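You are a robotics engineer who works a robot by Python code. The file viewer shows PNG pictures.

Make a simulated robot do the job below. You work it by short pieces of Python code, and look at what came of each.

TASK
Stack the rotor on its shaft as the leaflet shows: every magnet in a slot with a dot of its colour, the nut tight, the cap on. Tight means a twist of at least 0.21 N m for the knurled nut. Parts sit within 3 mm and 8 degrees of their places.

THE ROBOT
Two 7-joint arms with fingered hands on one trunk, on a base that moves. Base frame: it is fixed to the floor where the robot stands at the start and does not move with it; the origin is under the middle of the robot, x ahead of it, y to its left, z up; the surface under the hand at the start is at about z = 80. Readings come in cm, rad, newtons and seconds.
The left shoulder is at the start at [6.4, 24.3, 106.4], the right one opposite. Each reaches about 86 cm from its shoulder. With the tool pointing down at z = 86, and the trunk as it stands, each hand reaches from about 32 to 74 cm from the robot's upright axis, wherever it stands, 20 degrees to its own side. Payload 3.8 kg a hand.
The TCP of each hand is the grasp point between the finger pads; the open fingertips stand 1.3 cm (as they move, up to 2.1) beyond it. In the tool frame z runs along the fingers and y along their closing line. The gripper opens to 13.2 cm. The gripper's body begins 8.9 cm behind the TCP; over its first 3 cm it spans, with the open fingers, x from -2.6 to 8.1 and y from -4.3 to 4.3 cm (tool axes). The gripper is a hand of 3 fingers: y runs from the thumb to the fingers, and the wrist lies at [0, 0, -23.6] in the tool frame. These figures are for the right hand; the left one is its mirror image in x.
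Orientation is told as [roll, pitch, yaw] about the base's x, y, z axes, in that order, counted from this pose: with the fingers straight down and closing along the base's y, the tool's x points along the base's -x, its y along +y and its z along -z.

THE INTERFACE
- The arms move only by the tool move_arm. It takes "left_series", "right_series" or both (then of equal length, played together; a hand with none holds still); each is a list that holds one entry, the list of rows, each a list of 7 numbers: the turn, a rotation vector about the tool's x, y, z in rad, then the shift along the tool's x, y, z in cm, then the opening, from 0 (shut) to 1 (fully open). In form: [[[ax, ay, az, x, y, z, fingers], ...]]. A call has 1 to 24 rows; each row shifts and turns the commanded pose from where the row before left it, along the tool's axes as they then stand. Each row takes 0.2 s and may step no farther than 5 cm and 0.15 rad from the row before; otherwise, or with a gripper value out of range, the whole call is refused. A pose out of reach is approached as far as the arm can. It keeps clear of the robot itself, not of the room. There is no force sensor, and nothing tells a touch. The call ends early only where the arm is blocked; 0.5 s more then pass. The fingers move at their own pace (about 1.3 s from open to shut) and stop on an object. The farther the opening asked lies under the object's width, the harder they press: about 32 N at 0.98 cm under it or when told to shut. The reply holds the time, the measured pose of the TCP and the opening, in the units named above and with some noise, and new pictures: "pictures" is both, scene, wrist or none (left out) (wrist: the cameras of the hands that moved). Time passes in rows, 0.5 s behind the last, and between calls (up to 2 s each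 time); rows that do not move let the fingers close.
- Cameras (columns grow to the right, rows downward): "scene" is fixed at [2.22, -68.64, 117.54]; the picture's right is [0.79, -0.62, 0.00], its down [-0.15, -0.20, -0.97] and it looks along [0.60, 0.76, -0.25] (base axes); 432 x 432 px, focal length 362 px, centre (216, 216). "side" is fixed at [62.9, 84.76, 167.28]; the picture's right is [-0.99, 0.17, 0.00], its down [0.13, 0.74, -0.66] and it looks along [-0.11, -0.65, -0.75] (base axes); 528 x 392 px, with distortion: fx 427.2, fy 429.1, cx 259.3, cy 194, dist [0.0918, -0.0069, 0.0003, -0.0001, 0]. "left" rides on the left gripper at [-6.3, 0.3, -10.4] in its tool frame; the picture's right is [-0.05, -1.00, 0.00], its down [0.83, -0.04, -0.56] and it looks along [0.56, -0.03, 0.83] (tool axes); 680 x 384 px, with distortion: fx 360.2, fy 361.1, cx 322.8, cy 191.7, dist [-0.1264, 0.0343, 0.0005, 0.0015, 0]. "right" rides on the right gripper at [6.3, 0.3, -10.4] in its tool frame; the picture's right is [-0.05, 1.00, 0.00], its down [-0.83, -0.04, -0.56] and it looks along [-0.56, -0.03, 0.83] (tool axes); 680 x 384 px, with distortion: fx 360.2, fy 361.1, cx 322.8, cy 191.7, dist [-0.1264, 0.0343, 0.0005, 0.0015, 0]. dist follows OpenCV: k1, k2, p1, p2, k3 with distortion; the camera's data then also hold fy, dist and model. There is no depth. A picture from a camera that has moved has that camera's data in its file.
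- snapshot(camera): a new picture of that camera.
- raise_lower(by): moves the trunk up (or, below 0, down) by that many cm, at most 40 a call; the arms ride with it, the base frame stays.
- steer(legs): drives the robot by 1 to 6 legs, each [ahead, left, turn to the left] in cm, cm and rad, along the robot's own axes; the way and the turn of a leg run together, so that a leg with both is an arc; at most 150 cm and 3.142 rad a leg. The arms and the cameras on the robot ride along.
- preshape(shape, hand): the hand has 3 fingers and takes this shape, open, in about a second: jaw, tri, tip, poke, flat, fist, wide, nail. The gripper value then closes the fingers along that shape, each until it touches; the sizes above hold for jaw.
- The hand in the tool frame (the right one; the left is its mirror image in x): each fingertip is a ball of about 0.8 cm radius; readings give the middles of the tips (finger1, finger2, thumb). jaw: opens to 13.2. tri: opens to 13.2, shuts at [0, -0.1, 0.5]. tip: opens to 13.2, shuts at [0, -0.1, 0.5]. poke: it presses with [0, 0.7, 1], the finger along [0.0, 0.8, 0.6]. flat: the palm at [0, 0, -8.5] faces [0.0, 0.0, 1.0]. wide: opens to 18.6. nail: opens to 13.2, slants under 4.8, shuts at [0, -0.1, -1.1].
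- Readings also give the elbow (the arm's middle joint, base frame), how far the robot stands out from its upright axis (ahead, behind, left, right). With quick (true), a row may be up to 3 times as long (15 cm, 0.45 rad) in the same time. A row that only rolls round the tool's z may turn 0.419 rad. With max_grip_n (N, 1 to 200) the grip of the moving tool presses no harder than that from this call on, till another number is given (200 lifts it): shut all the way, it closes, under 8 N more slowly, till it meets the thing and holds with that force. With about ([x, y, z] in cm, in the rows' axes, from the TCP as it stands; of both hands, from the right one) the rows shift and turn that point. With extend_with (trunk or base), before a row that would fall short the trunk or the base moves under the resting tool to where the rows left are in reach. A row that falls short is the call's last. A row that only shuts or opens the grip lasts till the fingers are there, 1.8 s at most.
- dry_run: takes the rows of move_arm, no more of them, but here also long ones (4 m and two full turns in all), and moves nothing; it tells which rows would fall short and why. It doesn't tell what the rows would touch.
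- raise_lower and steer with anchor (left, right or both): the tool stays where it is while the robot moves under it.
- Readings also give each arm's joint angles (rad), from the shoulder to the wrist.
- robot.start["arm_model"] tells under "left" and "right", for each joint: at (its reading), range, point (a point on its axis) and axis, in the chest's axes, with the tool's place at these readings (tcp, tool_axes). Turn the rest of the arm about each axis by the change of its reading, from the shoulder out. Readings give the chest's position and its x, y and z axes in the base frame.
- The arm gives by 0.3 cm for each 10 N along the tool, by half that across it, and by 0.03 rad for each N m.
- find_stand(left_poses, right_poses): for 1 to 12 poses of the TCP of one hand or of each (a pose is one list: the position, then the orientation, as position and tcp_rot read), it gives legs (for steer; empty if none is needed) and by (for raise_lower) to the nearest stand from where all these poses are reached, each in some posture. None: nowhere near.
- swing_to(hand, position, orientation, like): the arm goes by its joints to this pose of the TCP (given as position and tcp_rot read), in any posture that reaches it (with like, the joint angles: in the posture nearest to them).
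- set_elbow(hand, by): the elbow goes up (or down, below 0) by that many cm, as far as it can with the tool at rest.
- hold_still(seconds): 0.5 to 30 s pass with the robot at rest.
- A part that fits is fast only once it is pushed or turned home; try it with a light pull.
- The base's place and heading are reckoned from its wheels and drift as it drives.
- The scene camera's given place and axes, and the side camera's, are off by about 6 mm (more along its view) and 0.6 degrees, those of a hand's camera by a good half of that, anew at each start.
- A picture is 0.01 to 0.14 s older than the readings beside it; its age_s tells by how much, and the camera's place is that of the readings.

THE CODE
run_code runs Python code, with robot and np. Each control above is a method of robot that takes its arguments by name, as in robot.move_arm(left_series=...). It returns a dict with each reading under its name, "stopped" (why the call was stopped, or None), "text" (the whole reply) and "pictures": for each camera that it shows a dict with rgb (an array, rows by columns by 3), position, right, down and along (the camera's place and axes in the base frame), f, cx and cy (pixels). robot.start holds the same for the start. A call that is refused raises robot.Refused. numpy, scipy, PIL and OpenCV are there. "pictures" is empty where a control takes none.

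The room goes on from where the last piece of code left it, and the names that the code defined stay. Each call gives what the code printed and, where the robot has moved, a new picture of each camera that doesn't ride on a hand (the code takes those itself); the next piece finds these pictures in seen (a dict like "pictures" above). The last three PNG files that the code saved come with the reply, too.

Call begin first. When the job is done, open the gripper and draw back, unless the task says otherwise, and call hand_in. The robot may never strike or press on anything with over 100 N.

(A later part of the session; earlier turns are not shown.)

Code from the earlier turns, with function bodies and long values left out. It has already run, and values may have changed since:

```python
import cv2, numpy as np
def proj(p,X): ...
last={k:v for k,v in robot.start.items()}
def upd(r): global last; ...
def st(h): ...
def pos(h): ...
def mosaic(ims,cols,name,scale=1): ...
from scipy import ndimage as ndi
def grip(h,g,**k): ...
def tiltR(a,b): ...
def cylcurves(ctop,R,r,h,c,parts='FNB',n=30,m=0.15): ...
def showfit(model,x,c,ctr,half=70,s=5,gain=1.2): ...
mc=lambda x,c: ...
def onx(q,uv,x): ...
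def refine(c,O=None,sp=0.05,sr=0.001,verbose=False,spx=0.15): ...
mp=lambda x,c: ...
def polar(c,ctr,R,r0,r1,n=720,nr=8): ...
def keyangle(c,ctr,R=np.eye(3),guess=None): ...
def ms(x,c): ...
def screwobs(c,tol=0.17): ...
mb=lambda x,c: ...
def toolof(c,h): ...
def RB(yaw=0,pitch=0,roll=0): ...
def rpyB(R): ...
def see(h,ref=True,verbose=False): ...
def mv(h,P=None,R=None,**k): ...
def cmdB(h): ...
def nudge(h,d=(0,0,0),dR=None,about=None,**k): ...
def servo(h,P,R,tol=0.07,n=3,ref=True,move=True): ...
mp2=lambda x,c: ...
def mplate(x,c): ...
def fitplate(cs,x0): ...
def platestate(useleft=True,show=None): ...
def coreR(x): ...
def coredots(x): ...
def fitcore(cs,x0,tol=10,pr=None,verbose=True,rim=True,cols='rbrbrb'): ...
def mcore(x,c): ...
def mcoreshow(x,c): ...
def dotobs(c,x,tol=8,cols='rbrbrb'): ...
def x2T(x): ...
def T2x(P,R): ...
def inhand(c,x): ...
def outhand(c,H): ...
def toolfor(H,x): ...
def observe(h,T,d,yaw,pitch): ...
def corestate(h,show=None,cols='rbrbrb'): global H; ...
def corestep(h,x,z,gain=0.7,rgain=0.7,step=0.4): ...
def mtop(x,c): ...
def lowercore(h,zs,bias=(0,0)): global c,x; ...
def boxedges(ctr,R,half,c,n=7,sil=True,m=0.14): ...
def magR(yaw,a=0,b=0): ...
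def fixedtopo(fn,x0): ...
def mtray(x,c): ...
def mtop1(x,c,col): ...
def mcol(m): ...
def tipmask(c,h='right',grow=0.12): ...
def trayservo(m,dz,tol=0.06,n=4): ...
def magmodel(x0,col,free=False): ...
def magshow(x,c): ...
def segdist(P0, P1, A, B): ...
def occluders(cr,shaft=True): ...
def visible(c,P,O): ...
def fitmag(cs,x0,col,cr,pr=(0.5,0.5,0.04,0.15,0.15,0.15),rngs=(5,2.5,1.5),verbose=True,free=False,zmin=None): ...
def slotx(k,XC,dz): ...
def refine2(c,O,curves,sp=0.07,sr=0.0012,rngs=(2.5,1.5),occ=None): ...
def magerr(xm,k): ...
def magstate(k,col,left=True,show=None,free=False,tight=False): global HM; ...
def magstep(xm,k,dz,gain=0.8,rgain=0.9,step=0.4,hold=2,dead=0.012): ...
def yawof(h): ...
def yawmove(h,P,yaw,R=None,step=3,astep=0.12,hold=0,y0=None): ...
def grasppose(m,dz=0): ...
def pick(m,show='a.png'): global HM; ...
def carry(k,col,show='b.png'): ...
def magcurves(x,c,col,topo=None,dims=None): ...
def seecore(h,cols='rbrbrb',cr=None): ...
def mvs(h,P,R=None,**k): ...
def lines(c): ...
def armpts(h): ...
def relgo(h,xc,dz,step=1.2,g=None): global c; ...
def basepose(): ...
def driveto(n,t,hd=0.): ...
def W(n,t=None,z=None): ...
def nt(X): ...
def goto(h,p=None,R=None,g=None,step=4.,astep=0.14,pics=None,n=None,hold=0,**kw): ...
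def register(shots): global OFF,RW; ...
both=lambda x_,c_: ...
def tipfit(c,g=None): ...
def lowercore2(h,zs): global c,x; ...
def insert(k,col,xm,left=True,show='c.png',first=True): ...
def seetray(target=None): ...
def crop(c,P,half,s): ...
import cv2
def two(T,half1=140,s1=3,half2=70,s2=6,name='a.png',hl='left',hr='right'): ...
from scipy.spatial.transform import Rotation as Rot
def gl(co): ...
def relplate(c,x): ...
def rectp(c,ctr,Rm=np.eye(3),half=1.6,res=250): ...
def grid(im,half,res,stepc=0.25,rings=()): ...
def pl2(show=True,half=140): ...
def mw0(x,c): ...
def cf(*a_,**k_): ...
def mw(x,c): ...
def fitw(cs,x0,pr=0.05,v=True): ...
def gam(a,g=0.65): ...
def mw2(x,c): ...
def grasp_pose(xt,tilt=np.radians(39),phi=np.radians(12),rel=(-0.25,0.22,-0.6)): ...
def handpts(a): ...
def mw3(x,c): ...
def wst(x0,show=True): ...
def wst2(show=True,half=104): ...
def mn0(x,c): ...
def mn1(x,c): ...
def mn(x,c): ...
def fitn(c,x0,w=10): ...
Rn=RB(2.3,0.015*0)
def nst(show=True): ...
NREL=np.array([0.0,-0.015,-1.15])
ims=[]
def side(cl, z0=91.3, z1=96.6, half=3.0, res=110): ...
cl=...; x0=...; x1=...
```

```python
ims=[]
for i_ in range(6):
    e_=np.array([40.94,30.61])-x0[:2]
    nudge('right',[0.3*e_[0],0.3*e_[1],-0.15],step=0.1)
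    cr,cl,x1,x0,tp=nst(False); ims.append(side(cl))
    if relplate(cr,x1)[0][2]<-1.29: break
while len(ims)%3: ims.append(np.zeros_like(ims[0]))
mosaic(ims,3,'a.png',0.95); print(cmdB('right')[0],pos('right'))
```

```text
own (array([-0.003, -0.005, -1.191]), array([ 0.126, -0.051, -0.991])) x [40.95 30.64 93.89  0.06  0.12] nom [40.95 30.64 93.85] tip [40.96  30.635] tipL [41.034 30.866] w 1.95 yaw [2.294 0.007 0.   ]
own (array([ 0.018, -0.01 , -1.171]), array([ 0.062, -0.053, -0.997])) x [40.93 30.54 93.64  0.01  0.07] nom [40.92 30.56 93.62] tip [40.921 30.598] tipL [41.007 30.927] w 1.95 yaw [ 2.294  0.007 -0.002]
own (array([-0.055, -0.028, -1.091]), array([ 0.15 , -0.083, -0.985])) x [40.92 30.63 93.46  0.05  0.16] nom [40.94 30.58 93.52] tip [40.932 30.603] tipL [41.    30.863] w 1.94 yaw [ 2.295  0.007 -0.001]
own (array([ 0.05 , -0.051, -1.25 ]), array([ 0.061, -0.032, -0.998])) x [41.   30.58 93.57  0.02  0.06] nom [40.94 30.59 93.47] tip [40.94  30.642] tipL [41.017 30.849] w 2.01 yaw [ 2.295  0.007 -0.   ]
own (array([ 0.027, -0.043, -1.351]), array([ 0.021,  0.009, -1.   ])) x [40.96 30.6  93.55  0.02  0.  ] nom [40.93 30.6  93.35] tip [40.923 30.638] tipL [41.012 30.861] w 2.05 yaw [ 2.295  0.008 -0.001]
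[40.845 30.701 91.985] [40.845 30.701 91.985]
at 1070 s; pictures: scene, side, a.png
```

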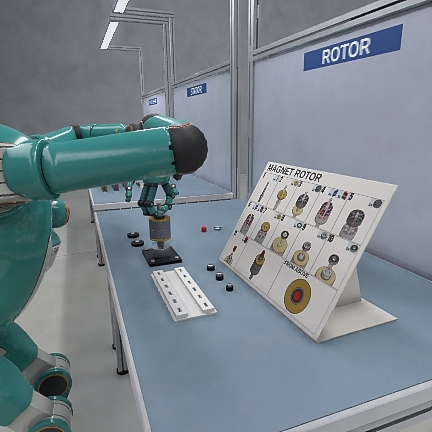

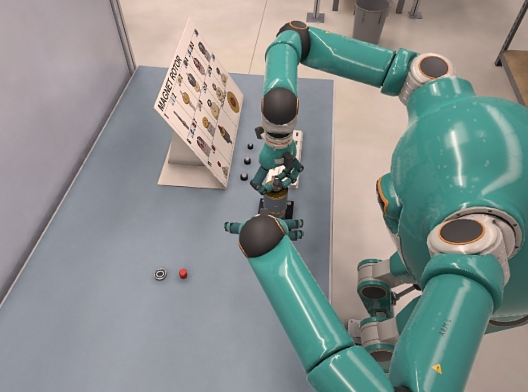

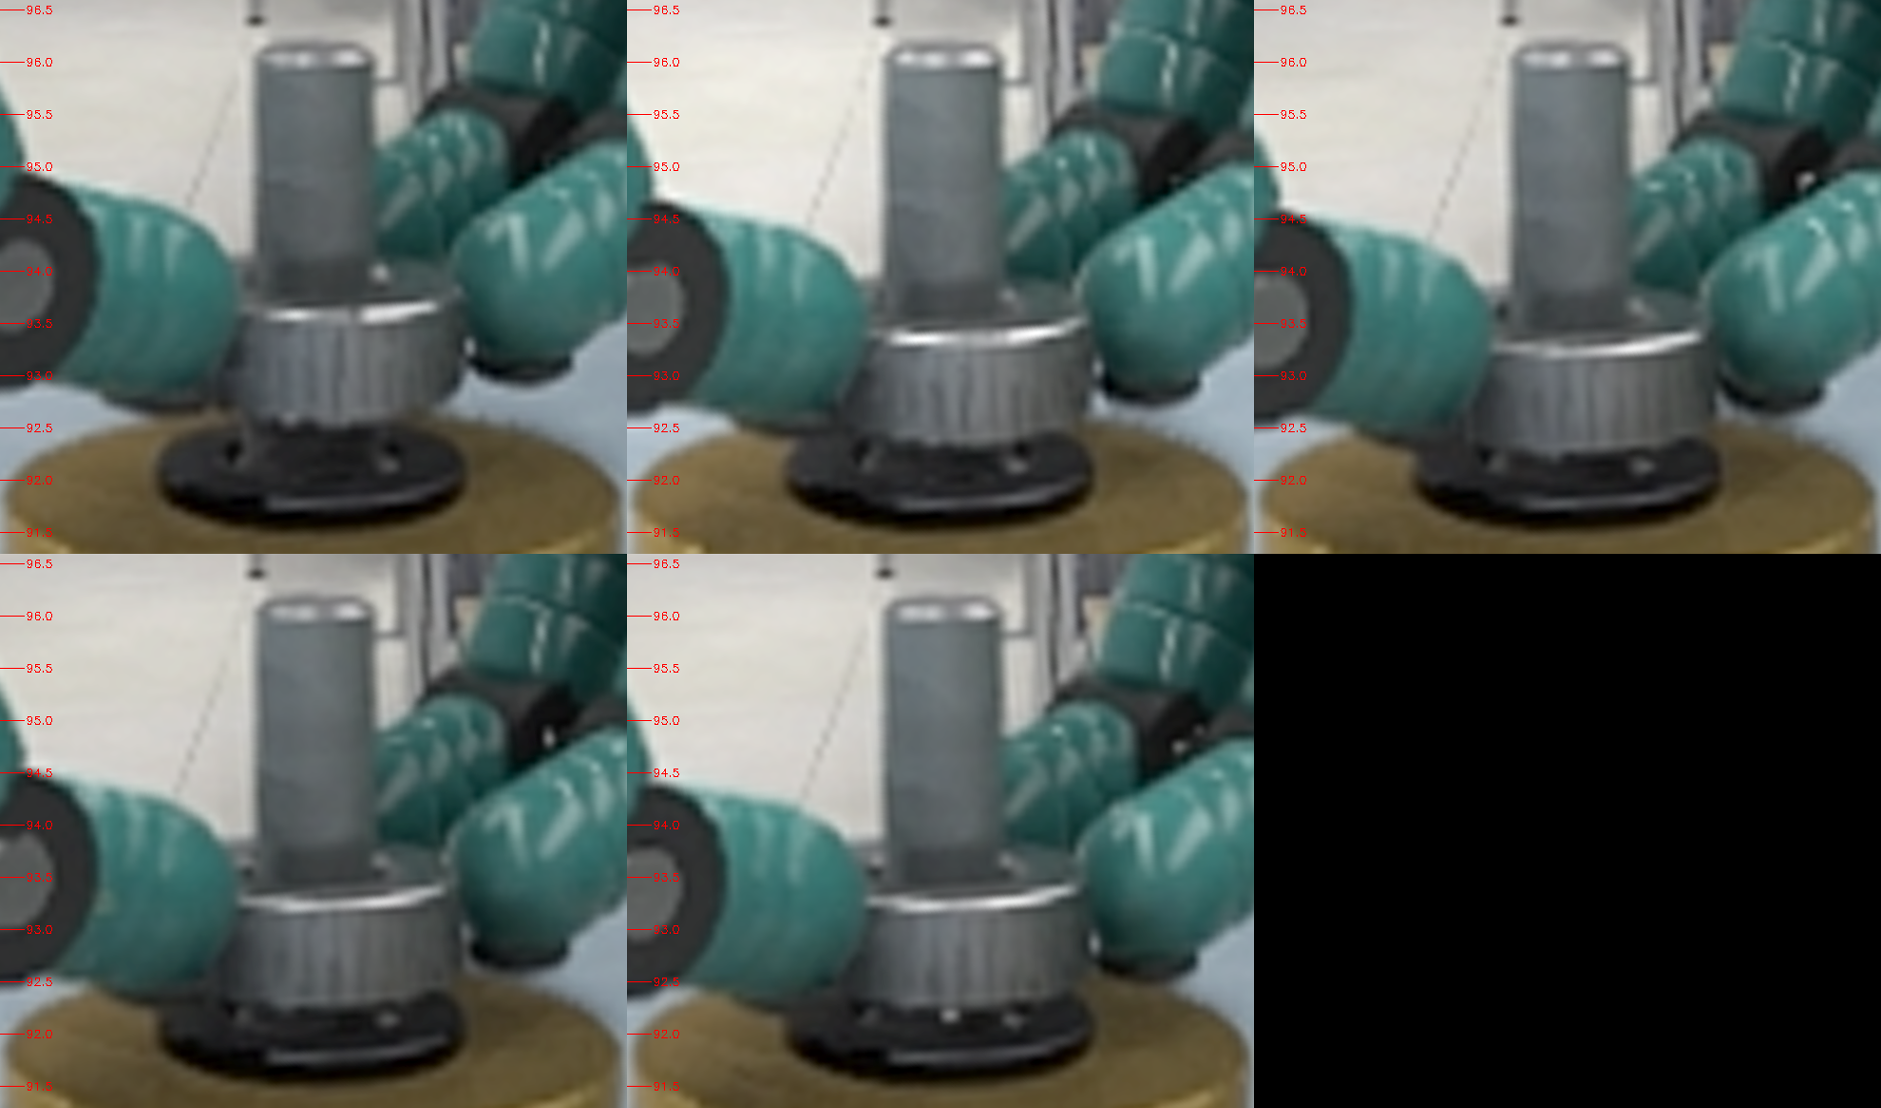

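```python
def nutz(cl):
    # height of the nut's front top edge (bright chamfer) in the side view, relative units (cm)
    im=side(cl).astype(float).mean(2); res=110
    col=im[:,int(3.0*res)-5:int(3.0*res)+45].mean(1)
    zs=96.6-np.arange(len(col))/res
    m=(zs>92.4)&(zs<93.6)
    from scipy.ndimage import gaussian_filter1d as gf
    c_=gf(col,2); d_=np.gradient(c_)
    i1=np.argmax(np.where(m,c_,0))
    m2=(zs>zs[i1]-1.25)&(zs<zs[i1]-0.75); i2=np.argmin(np.where(m2,d_,0))
    return round(zs[i1],3),round(zs[i2],3)
def turn(da,dz=0.0,astep=0.12,dxy=(0,0)):
    P_,R_=cmdB('right')
    mv('right',P_+np.array([dxy[0],dxy[1],-dz]),Rot.from_rotvec([0,0,-da]).as_matrix()@R_,astep=astep)
print(nutz(cl))
grip('right',0.0,max_grip_n=12)
ims=[side(see('left'))]
for i_ in range(2):
    turn(0.75,0.02)
    cr,cl,x1,x0,tp=nst(False); ims.append(side(cl)); print(nutz(cl),cr['tips'].tolist())
mosaic(ims,3,'a.png',0.95)
```

```text
(np.float64(93.245), np.float64(92.127))
own (array([ 0.007, -0.028, -1.347]), array([-0.012, -0.01 , -1.   ])) x [40.78 30.51 93.52 -0.02  0.01] nom [40.77 30.52 93.32] tip [40.775 30.534] tipL [40.862 29.779] w 2.01 yaw [1.548 0.006 0.001]
(np.float64(93.227), np.float64(92.218)) [[1.17, 1.73, -1.22], [-1.24, 1.71, -1.08], [-0.02, -2.05, -1.17]]
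own (array([ 0.034,  0.   , -1.422]), array([ 0.046, -0.041, -0.998])) x [40.89 30.54 93.6   0.05 -0.01] nom [40.93 30.55 93.32] tip [40.97  30.614] tipL [41.076 30.789] w 2.0 yaw [ 0.797  0.004 -0.008]
(np.float64(93.527), np.float64(92.727)) [[1.17, 1.73, -1.22], [-1.24, 1.71, -1.08], [-0.02, -2.05, -1.17]]
at 1074 s; pictures: scene, side, a.png
```

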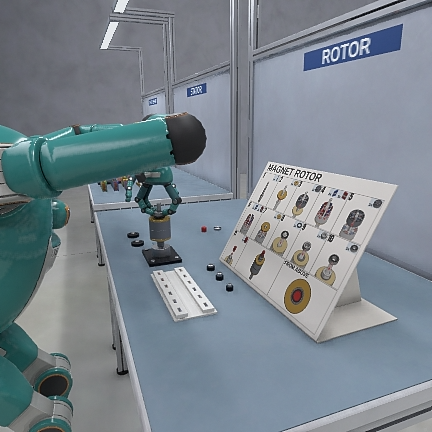

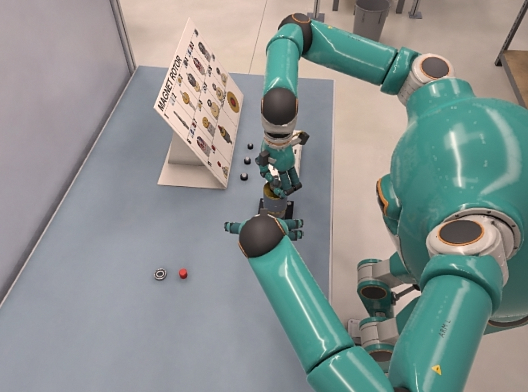

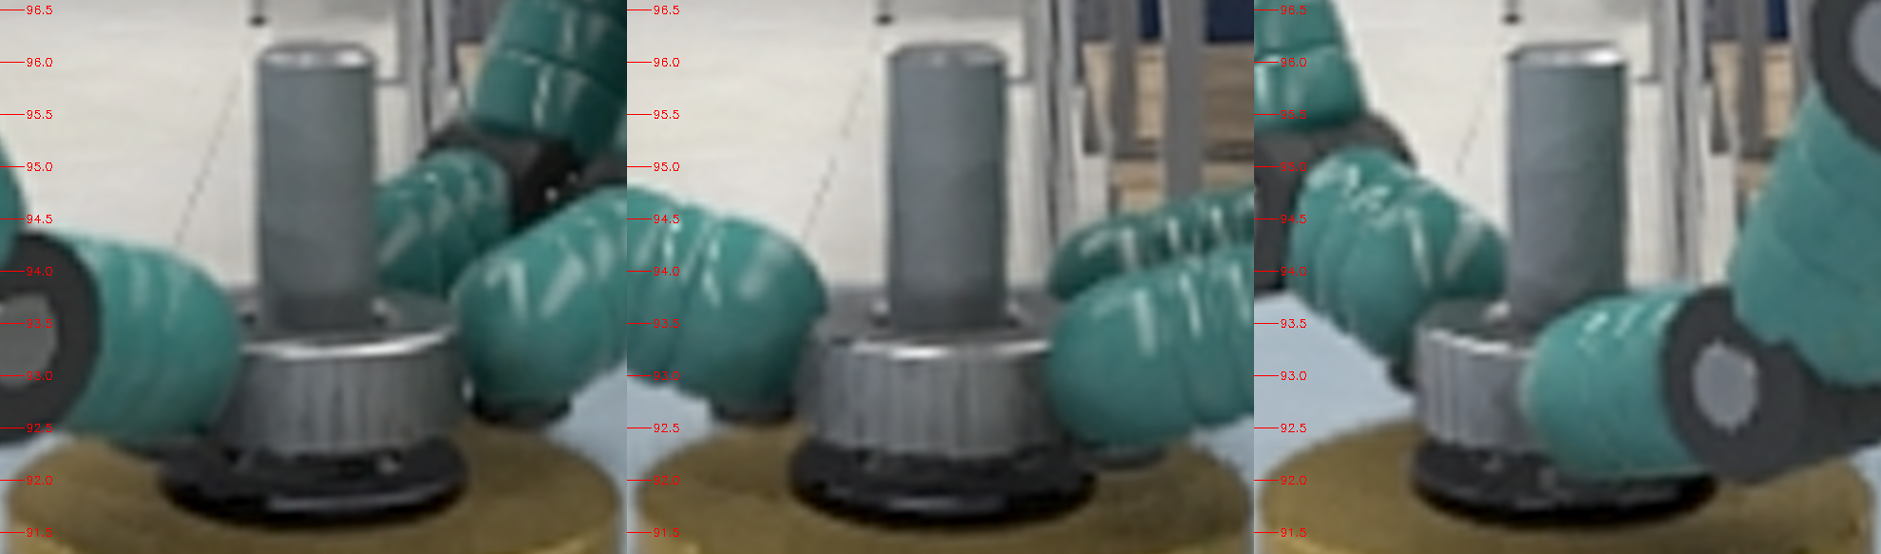

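```python
ims=[ims[1]]
turn(1.15,0.0)
cr,cl,x1,x0,tp=nst(False); ims.append(side(cl))
turn(1.15,0.02)
cr,cl,x1,x0,tp=nst(False); ims.append(side(cl)); print(nutz(cl),cr['tips'].tolist())
mosaic(ims,3,'a.png',0.95); print(last["right joints allow a turn about the tool's z of"], cmdB('right')[0])
```

```text
own (array([-0.036,  0.007, -1.327]), array([ 0.017,  0.006, -1.   ])) x [40.95 30.64 93.47 -0.01 -0.01] nom [40.91 30.63 93.29] tip [40.974 30.621] tipL [41.052 31.11 ] w 1.96 yaw [-0.356 -0.     0.   ]
own (array([ 0.043,  0.031, -1.487]), array([ 0.004, -0.006, -1.   ])) x [40.99 30.7  93.5  -0.01 -0.01] nom [40.95 30.65 93.16] tip [40.988 30.639] tipL [41.018 30.82 ] w 1.92 yaw [-1.501 -0.005 -0.001]
(np.float64(93.182), np.float64(92.155)) [[1.22, 1.63, -1.08], [-1.17, 1.67, -1.11], [0.0, -2.01, -1.3]]
[1.571, -4.538] [40.845 30.701 91.925]
at 1078 s; pictures: scene, side, a.png
```

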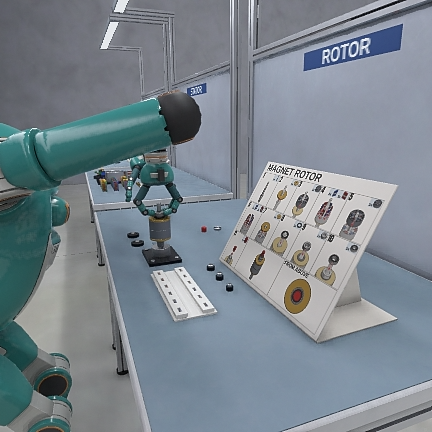

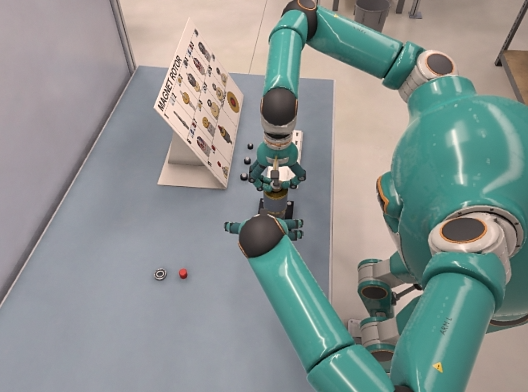

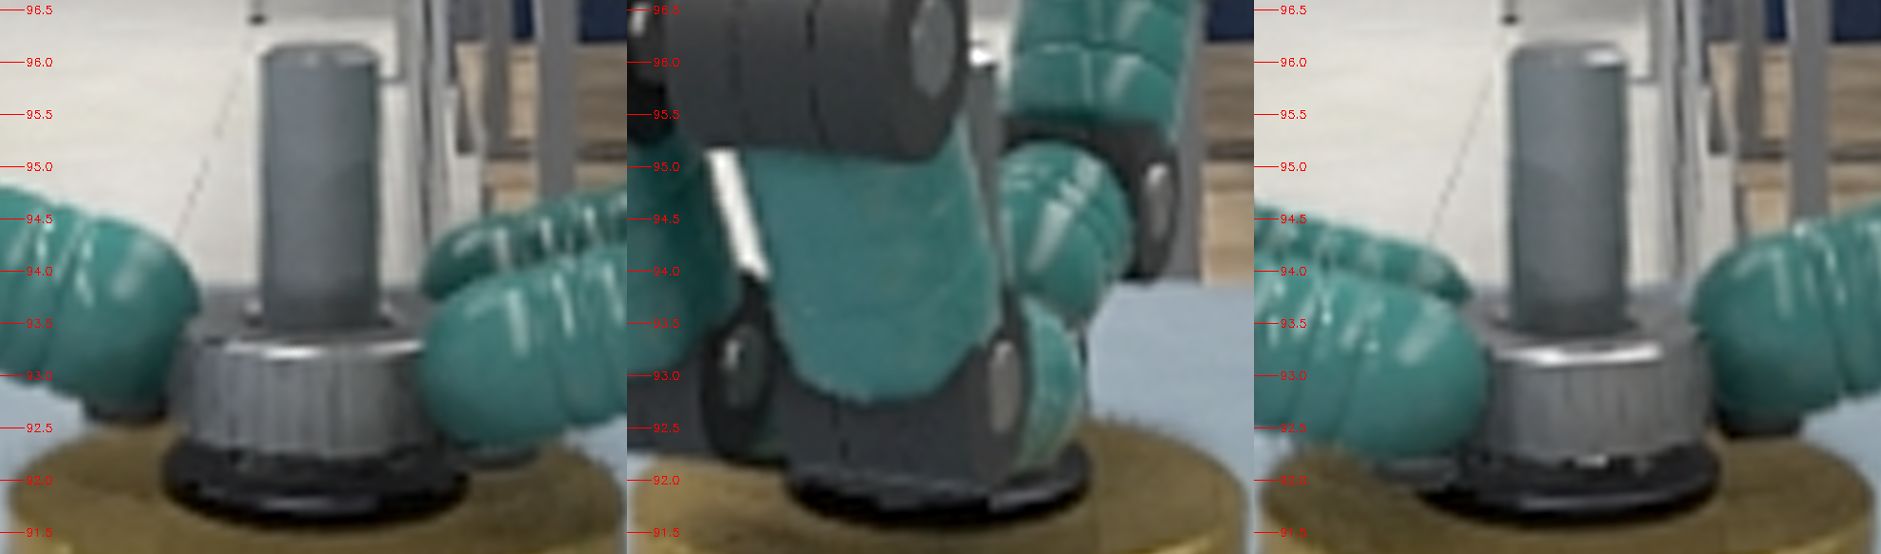

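```python
TOT=3.8
turn(1.25,0.0); TOT+=1.25
grip('right',0.27)
def rewind(y1=2.65):
    P_,R_=cmdB('right'); y0=rpyB(R_)[0]
    n_=int(np.ceil((y1-y0)/1.4))
    for i_ in range(n_): turn(-(y1-y0)/n_,astep=0.14)
nudge('right',[0,0,0.15])
rewind()
cr,cl,x1,x0,tp=nst(); print(cmdB('right')[0],last["right joints allow a turn about the tool's z of"],nutz(cl))
```

```text
own (array([-0.115, -0.088, -1.217]), array([ 0.033,  0.001, -0.999])) x [40.93 30.66 93.36  0.01  0.03] nom [41.   30.55 93.29] tip [40.959 30.648] tipL [40.84  29.531] w 3.53 yaw [2.643 0.004 0.002]
[40.845 30.701 92.075] [5.934, -0.349] (np.float64(93.155), np.float64(92.118))
at 1092 s; pictures: scene, side, a.png
```

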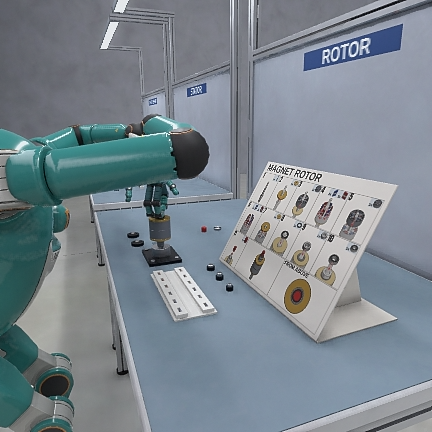

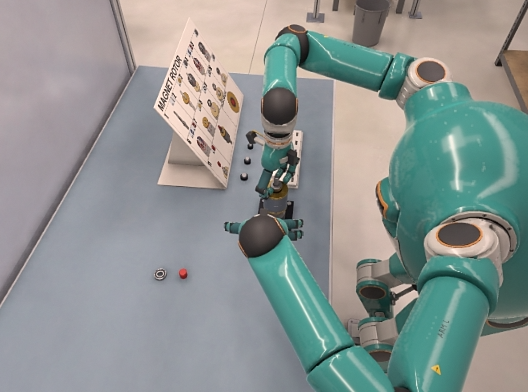

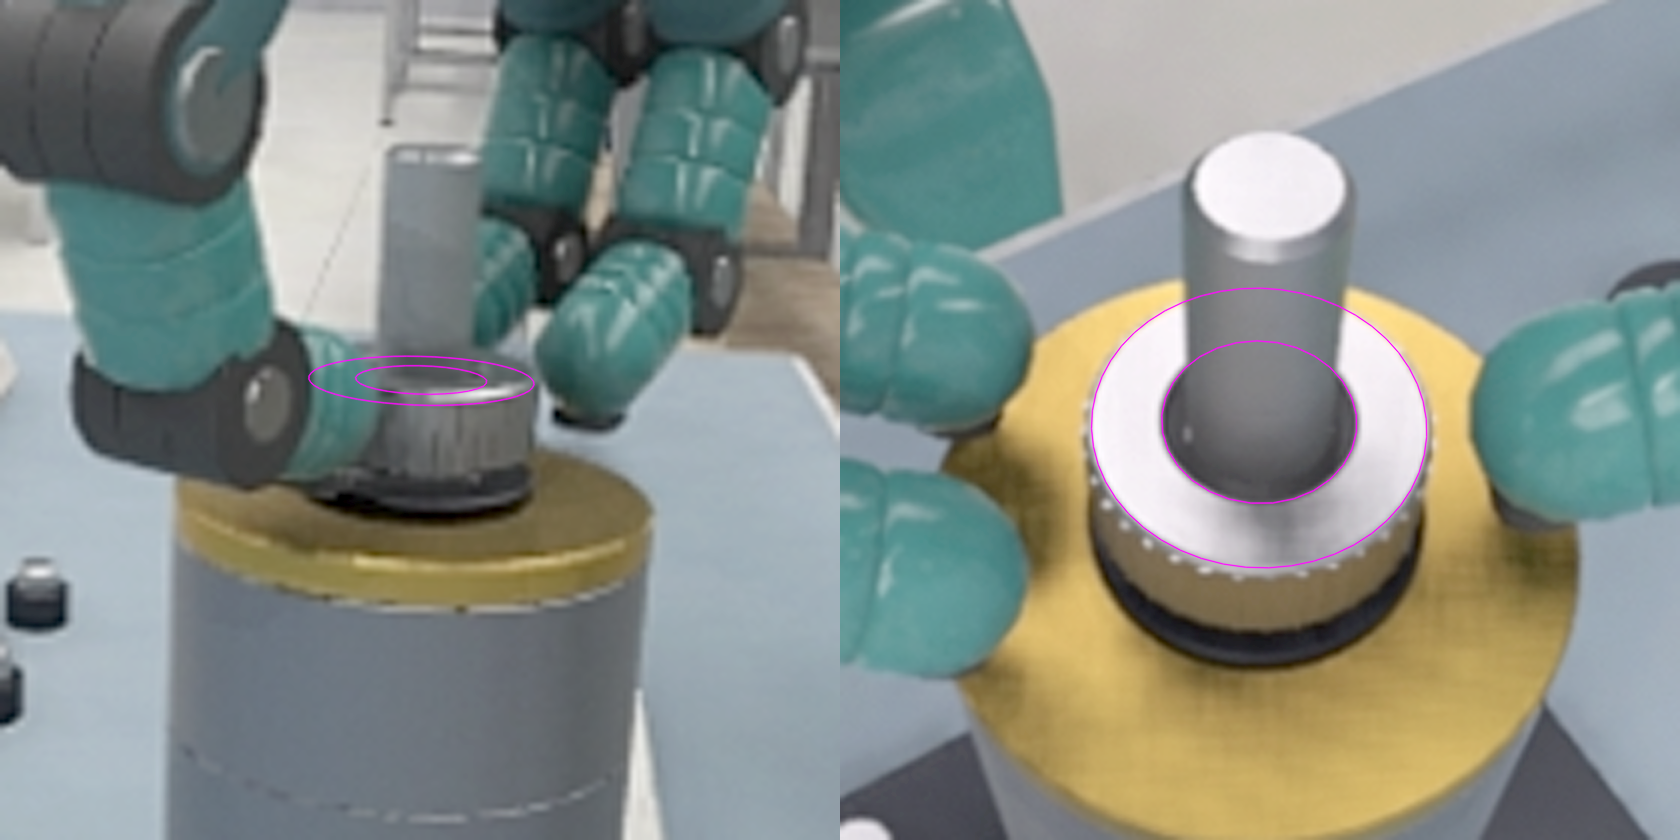

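```python
def stroke(F=12,relz=-1.3,dz=0.09,show=True,rew=True):
    global TOT,cr,cl,x1
    cr=see('right'); x1=fitn(cr,np.r_[cr['P']+cr['R']@np.array([0,0,-1.25]),0,0],30)
    rel=relplate(cr,x1)[0]
    d=cr['R']@((rel-np.array([0,0,relz]))*np.array([0.6,0.6,0.7])); print('rel',rel,'d',np.round(d,2))
    nudge('right',np.clip(d,-0.15,0.15))
    grip('right',0.0,max_grip_n=F)
    ims=[]
    y0=rpyB(cmdB('right')[1])[0]
    for ytg in (1.55,0.0,-1.55,-2.75):
        da=y0-ytg; turn(da,dz*da/5.4); TOT+=da; y0=ytg
        if abs(ytg)==1.55:
            cl=see('left'); cr=see('right'); ims.append(side(cl))
            x1=fitn(cr,x1,30)
            print('TOT %.2f'%TOT,nutz(cl),relplate(cr,x1)[0],np.round(x1[:3],2),last['right_width'],np.round(rpyB(cr['R']),3))
    grip('right',0.27)
    if rew: rewind()
    cl=see('left'); ims.append(side(cl)); print(nutz(cl))
    mosaic(ims,3,'a.png',0.95)
stroke()
```

```text
rel [-0.108 -0.087 -1.226] d [-0.03  0.08 -0.05]
TOT 6.15 (np.float64(93.127), np.float64(92.173)) [ 0.051 -0.021 -1.28 ] [40.88 30.57 93.35] 1.95 [ 1.539  0.005 -0.003]
TOT 9.25 (np.float64(93.082), np.float64(92.1)) [ 0.046 -0.013 -1.241] [40.98 30.67 93.32] 1.97 [-1.556 -0.001  0.001]
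(np.float64(93.236), np.float64(92.036))
at 1115 s; pictures: scene, side, a.png
```

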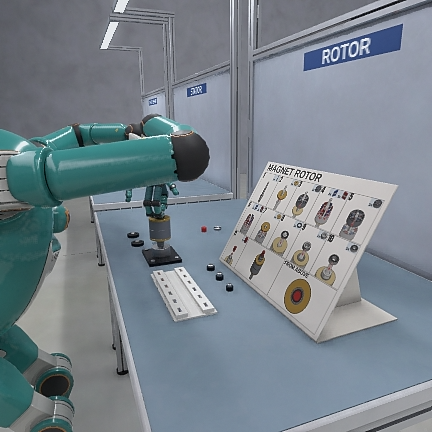

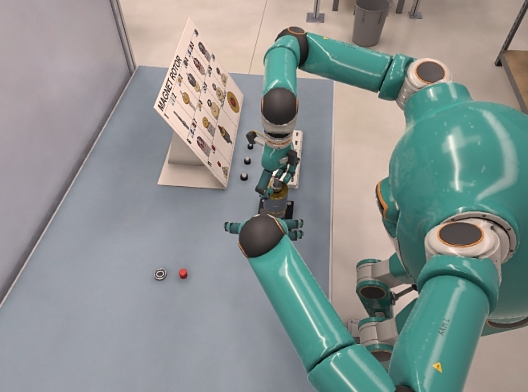

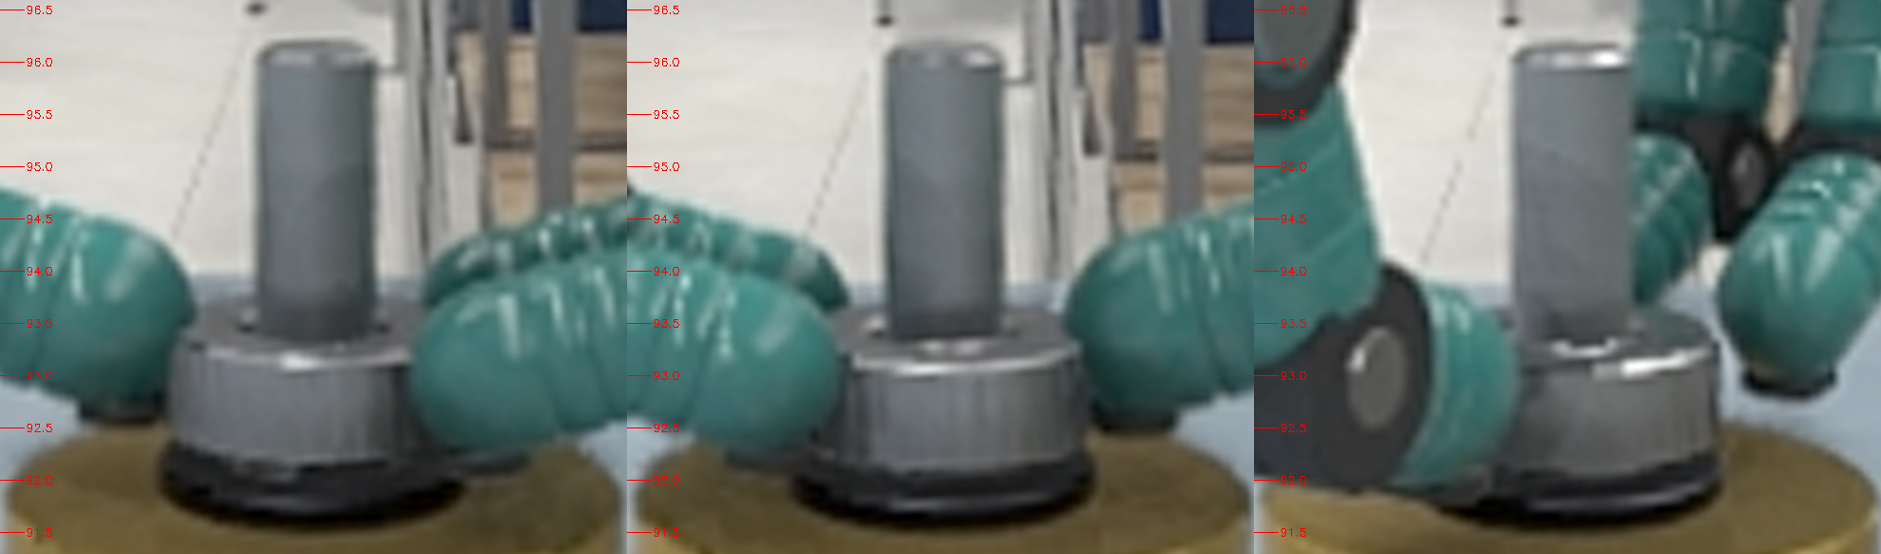

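```python
stroke(F=14,dz=0.09)
```

```text
rel [-0.042 -0.02  -1.127] d [-0.02  0.02 -0.12]
TOT 11.55 (np.float64(93.236), np.float64(92.036)) [ 0.013 -0.087 -1.393] [40.9  30.53 93.35] 1.73 [ 1.541  0.002 -0.002]
TOT 14.65 (np.float64(93.227), np.float64(91.982)) [ 0.021 -0.073 -1.398] [40.9  30.68 93.31] 1.72 [-1.559 -0.     0.   ]
(np.float64(93.255), np.float64(92.009))
at 1140 s; pictures: scene, side, a.png
```

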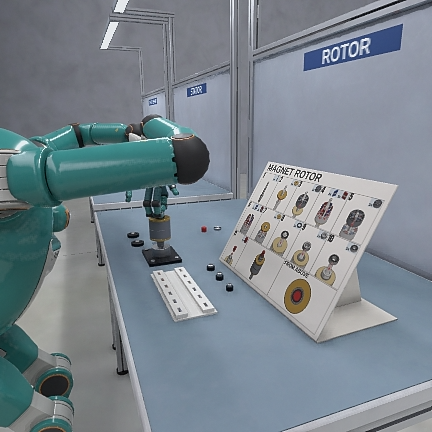

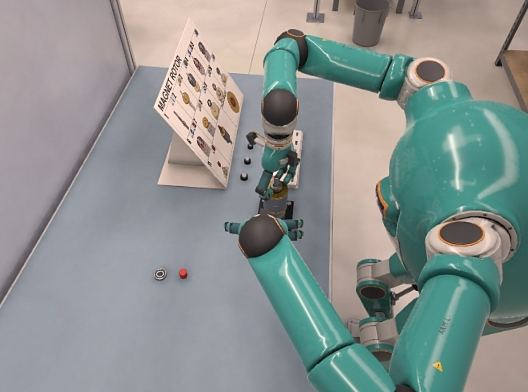

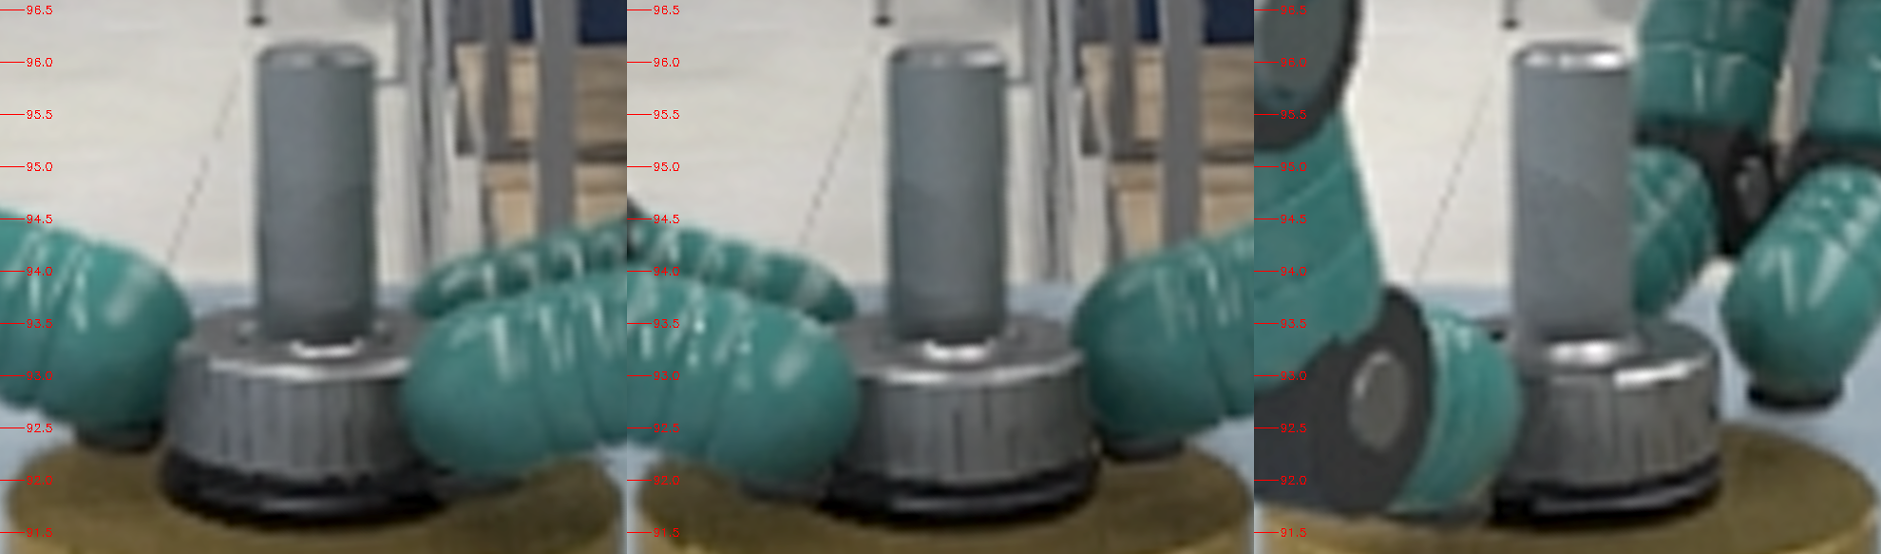

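```python
def knurl(cr,x1,ret=False):
    # unwrap the nut's side facing the hand camera, angle measured in the tool frame
    th=np.radians(np.arange(-50,50,0.25)); zz=np.arange(0.02,0.85,0.01)
    TH,ZZ=np.meshgrid(th,zz); rr=np.where(ZZ<0.1,1.35+ZZ,1.45)
    loc=np.c_[(rr*np.cos(TH)).ravel(),(rr*np.sin(TH)).ravel(),ZZ.ravel()]
    uv=np.array(proj(cr,x1[:3]+loc@cr['R'].T)).reshape(-1,2).astype(np.float32)
    im=cv2.remap(cr['rgb'],uv[:,0].reshape(TH.shape),uv[:,1].reshape(TH.shape),cv2.INTER_CUBIC)
    g_=im.astype(float).mean(2)
    w_=np.exp(-(np.degrees(th)+8)**2/(2*20**2))
    out=[]
    for rows in (slice(3,14),slice(25,75)):
        p_=g_[rows].mean(0); p_=p_-ndi.gaussian_filter1d(p_,30)
        z_=(p_*w_*np.exp(-1j*36*th)).sum()/w_.sum()
        out+= [round(float(np.degrees(np.angle(z_))/36),2),round(float(abs(z_)),2)]
    return (out,im) if ret else out
def nutz(cl):
    im=side(cl).astype(float).mean(2); res=110
    col=im[:,int(3.0*res)-15:int(3.0*res)+45].mean(1); zs=96.6-np.arange(len(col))/res
    c_=ndi.gaussian_filter1d(col,2); d_=np.gradient(c_)
    i1=np.argmax(np.where((zs>92.6)&(zs<93.1),c_,0)); i2=np.argmin(np.where((zs>91.7)&(zs<92.2),d_,0))
    return round(float(zs[i1]),3),round(float(zs[i2]),3)
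def centre(relz=-1.3,lim=0.15):
    global cr,x1
    cr=see('right'); x1=fitn(cr,np.r_[cr['P']+cr['R']@np.array([0,0,-1.3]),0,0],30)
    rel=relplate(cr,x1)[0]
    d=cr['R']@((rel-np.array([0,0,relz]))*np.array([0.6,0.6,0.7])); print('rel',rel,'d',np.round(d,2),'P',np.round(cr['P'],2))
    nudge('right',np.clip(d,-lim,lim))
def steps(n,da=0.305,dz=0.0):
    global TOT,cr,x1,cl
    strips=[]
    for i_ in range(n+1):
        if i_: turn(da,dz,astep=0.1); TOT+=da
        cr=see('right'); x1=fitn(cr,np.r_[cr['P']+cr['R']@np.array([0,-0.04,-1.3]),0,0],30)
        k_,im=knurl(cr,x1,True); strips.append(im)
        y_=rpyB(cr['R'])[0]; ex=''
        if abs(abs(y_)-1.55)<0.2: cl=see('left'); ex=nutz(cl)
        print('TOT %.2f yaw %.3f cmd %.3f'%(TOT,y_,rpyB(cmdB('right')[1])[0]),k_,relplate(cr,x1)[0],last['right_width'],ex)
    return strips
centre(-1.28)
grip('right',0.0,max_grip_n=14)
S_=steps(8,dz=0.003)
mosaic([gam(s_,.8) for s_ in S_],1,'a.png',1.7)
```

```text
rel [ 0.001  0.003 -1.183] d [ 0.   -0.   -0.07] P [40.9  30.67 91.99]
TOT 15.85 yaw 2.636 cmd 2.650 [-2.99, 2.81, -2.33, 0.22] [ 0.075 -0.092 -1.335] 1.98 
TOT 16.16 yaw 2.329 cmd 2.345 [-2.16, 3.09, -2.84, 0.25] [ 0.083 -0.086 -1.337] 1.88 
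TOT 16.46 yaw 2.031 cmd 2.040 [-1.25, 3.41, -0.56, 0.33] [ 0.01  -0.096 -1.262] 1.86 
TOT 16.77 yaw 1.719 cmd 1.735 [-1.94, 6.37, -0.9, 0.17] [ 0.048 -0.102 -1.338] 1.85 (92.936, 91.955)
TOT 17.07 yaw 1.421 cmd 1.430 [-1.56, 4.58, -1.02, 0.19] [ 0.06  -0.087 -1.337] 1.84 (92.936, 91.936)
TOT 17.38 yaw 1.113 cmd 1.125 [-1.55, 2.27, -0.94, 0.18] [ 0.054 -0.088 -1.339] 1.84 
TOT 17.68 yaw 0.801 cmd 0.820 [-1.59, 2.2, -0.93, 0.2] [ 0.08  -0.095 -1.377] 1.84 
TOT 17.98 yaw 0.506 cmd 0.515 [-1.81, 0.39, -0.7, 0.23] [ 0.058 -0.087 -1.364] 1.86 
TOT 18.29 yaw 0.201 cmd 0.210 [-1.43, 0.29, -0.81, 0.26] [ 0.159 -0.069 -1.504] 1.84
at 1150 s; pictures: scene, side, a.png
```

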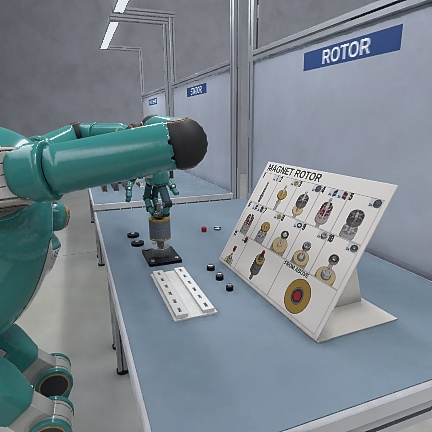

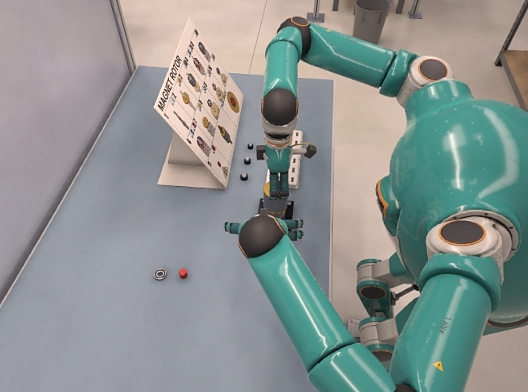

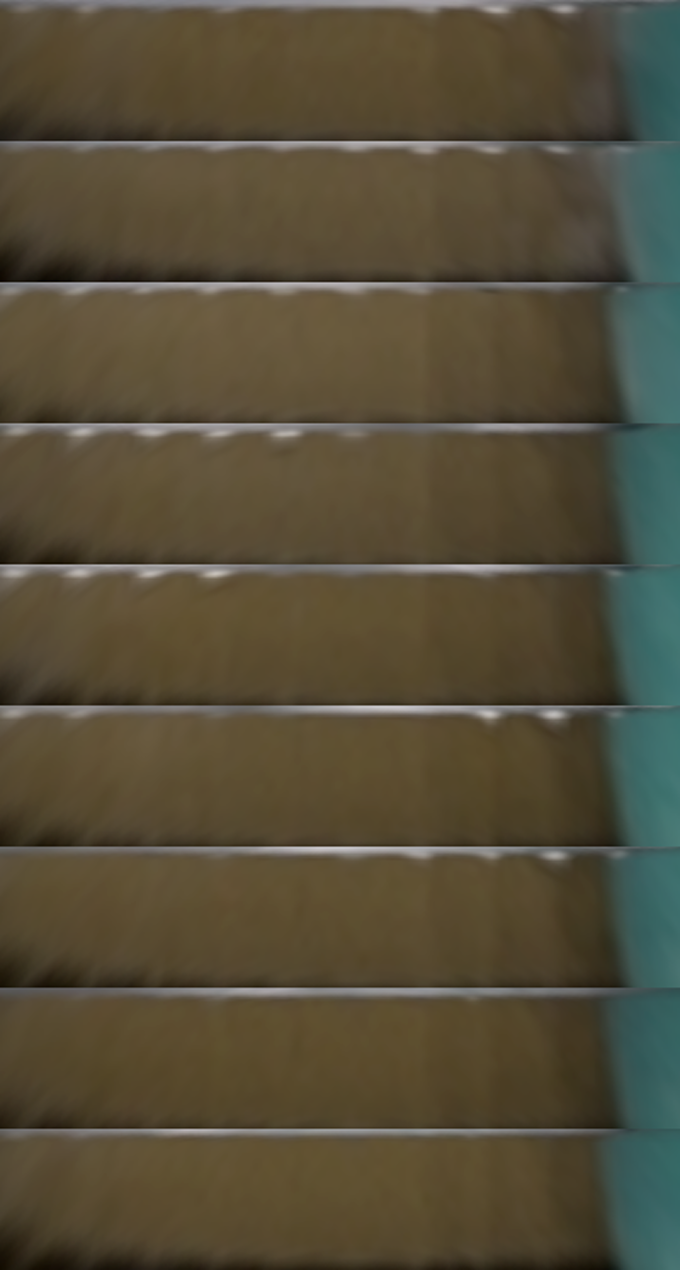

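```python
S_=steps(9,dz=0.003)
mosaic([gam(s_,.8) for s_ in S_],2,'a.png',1.7)
```

```text
TOT 18.29 yaw 0.201 cmd 0.210 [-2.1, 0.29, -1.28, 0.26] [ 0.161 -0.07  -1.509] 1.84 
TOT 18.59 yaw -0.108 cmd -0.095 [-0.36, 0.5, -1.35, 0.47] [ 0.149 -0.066 -1.404] 1.84 
TOT 18.90 yaw -0.409 cmd -0.400 [-1.99, 0.63, -0.81, 0.26] [ 0.053 -0.083 -1.335] 1.84 
TOT 19.20 yaw -0.717 cmd -0.705 [-0.7, 0.72, 0.05, 0.26] [ 0.039 -0.081 -1.325] 1.83 
TOT 19.51 yaw -1.019 cmd -1.010 [-1.27, 1.04, -0.02, 0.29] [ 0.03  -0.081 -1.324] 1.83 
TOT 19.81 yaw -1.325 cmd -1.315 [-0.78, 2.38, -0.16, 0.35] [ 0.033 -0.074 -1.324] 1.83 
TOT 20.12 yaw -1.639 cmd -1.620 [-0.73, 1.49, -0.24, 0.26] [ 0.064 -0.078 -1.341] 1.84 (92.882, 91.909)
TOT 20.42 yaw -1.945 cmd -1.925 [-0.01, 2.54, 0.89, 0.28] [ 0.059 -0.025 -1.395] 1.76 
TOT 20.73 yaw -2.241 cmd -2.230 [1.04, 3.37, 1.71, 0.5] [ 0.049 -0.028 -1.362] 1.76 
TOT 21.03 yaw -2.553 cmd -2.535 [1.25, 7.39, 2.48, 0.32] [ 0.031 -0.023 -1.351] 1.71
at 1161 s; pictures: scene, side, a.png
```

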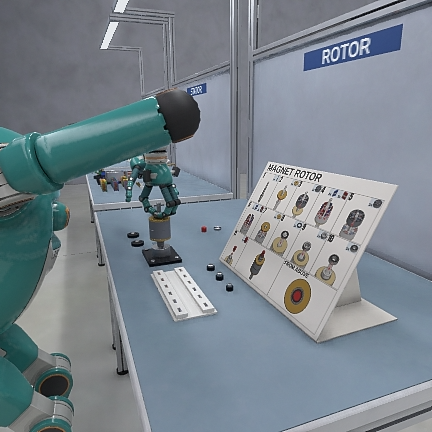

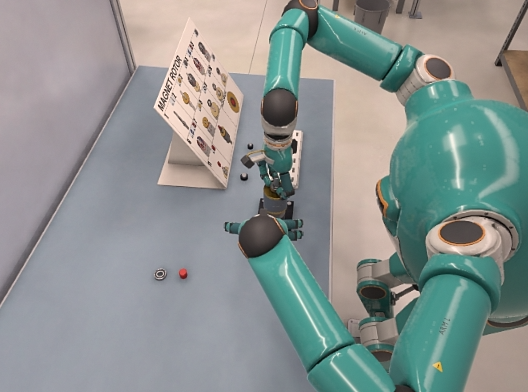

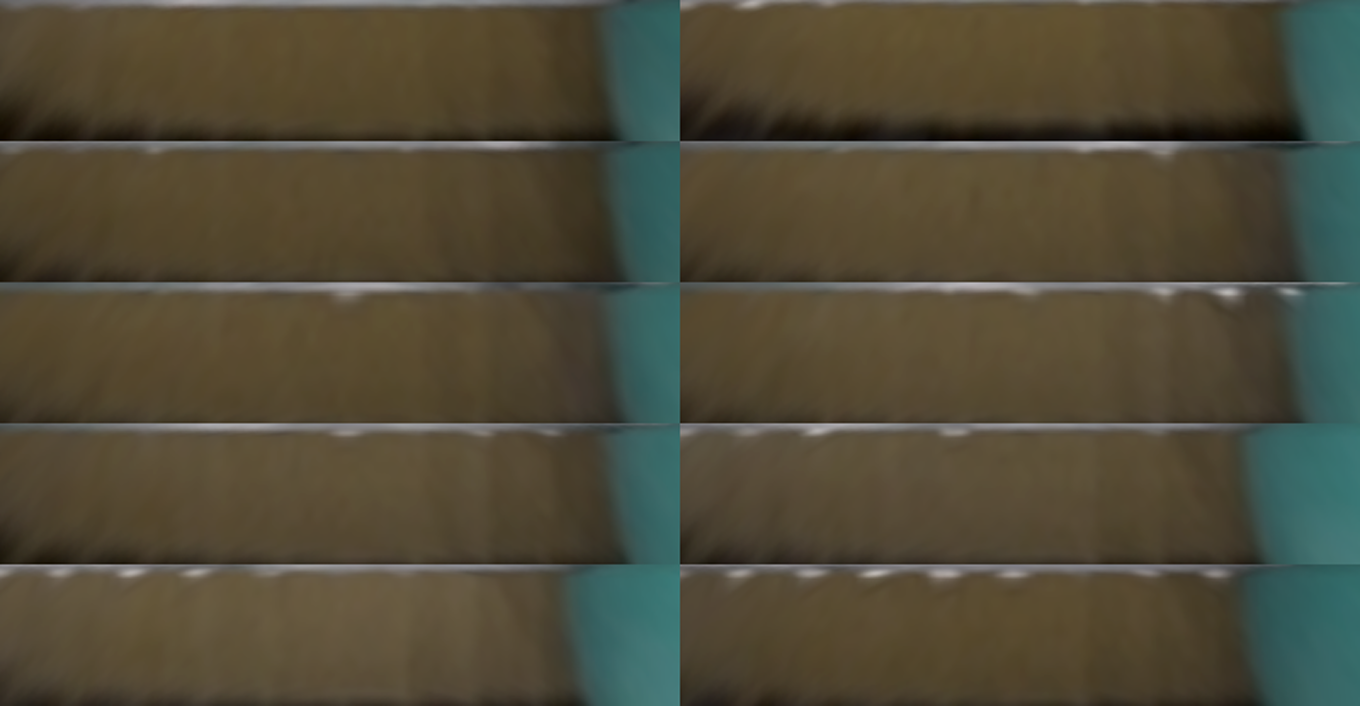

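```python
def avgread(n=6):
    Q=[];Y=[];TP=[]
    for i_ in range(n):
        upd(robot.hold_still(seconds=0.5)); Q.append(last['right_joint angles']); Y.append(last['right_tcp_rot']); TP.append(last['right_fingertips'])
    return np.mean(Q,0),np.mean(Y,0),np.std(Y,0),np.mean(TP,0)
def camyaw(cA,cB):
    # rotation of the hand camera about the tool z between two pictures, from background features on the table
    gA=cv2.cvtColor(cA['rgb'],cv2.COLOR_RGB2GRAY); gB=cv2.cvtColor(cB['rgb'],cv2.COLOR_RGB2GRAY)
    def fm(c):
        r_=c['rgb'].astype(int); m=((r_[...,1]-r_[...,0])>22)&((r_[...,1]-r_[...,2])>-12)
        return cv2.dilate(m.astype(np.uint8),np.ones((41,41),np.uint8))>0
    mask=(~(fm(cA)|fm(cB))).astype(np.uint8)*255
    p0=cv2.goodFeaturesToTrack(gA,200,0.01,6,mask=mask)
    p1,s_,e_=cv2.calcOpticalFlowPyrLK(gA,gB,p0,None,winSize=(15,15),maxLevel=2)
    ok=s_.ravel()==1; p0=p0[ok,0]; p1=p1[ok,0]
    K=np.array([[360.2,0,322.8],[0,361.1,191.7],[0,0,1]]); D=np.array([-0.1264,0.0343,0.0005,0.0015,0])
    n0=cv2.undistortPoints(p0[:,None],K,D)[:,0]; n1=cv2.undistortPoints(p1[:,None],K,D)[:,0]
    B=np.c_[cA['right'],cA['down'],cA['along']]
    ray=np.c_[n0,np.ones(len(n0))]@B.T
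    dist=np.where(ray[:,2]<-0.05,(80.1-cA['position'][2])/np.minimum(ray[:,2],-0.05),200)
    X=cA['position']+ray*dist[:,None]
    keep=np.hypot(X[:,0]-40.9,X[:,1]-30.6)>0
    near=np.linalg.norm(np.cross(ray/np.linalg.norm(ray,axis=1)[:,None],np.array([40.9,30.6,91])-cA['position']),axis=1)<4.0
    keep&=~near
    from scipy.optimize import least_squares
    def f_(x):
        Rr=Rot.from_rotvec([0,0,x[0]]).as_matrix(); C=cA['P']+Rr@(cA['position']-cA['P'])+np.r_[x[1:3],0]
        v=(X[keep]-C)@(Rr@B); return np.r_[((v[:,:2]/v[:,2:])-n1[keep]).ravel()*360,x[1:3]*3]
    s=least_squares(f_,np.zeros(3),loss='soft_l1',f_scale=0.2)
    return np.round(s.x,4),int(keep.sum()),round(float(np.median(abs(s.fun))),3)
A_=avgread(); cA=see('right')
grip('right',0.27)
B_=avgread(); cB=see('right')
print(np.round(B_[0]-A_[0],4),np.round(B_[1]-A_[1],4),A_[2],np.round(A_[3],2).tolist()); print(camyaw(cA,cB))
cl=see('left'); print(nutz(cl))
mosaic([cA['rgb'][::-1,::-1],cB['rgb'][::-1,::-1]],2,'a.png',1.35)
```

```text
[ 0.002 -0.002  0.     0.     0.    -0.002  0.003] [ 0.004 -0.001  0.   ] [0. 0. 0.] [[1.18, 1.55, -1.05], [-1.21, 1.6, -1.06], [-0.01, -1.92, -1.15]]
(array([-0.001, -0.034, -0.04 ]), 90, 0.554)
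(92.882, 91.727)
at 1169 s; pictures: scene, side, a.png
```

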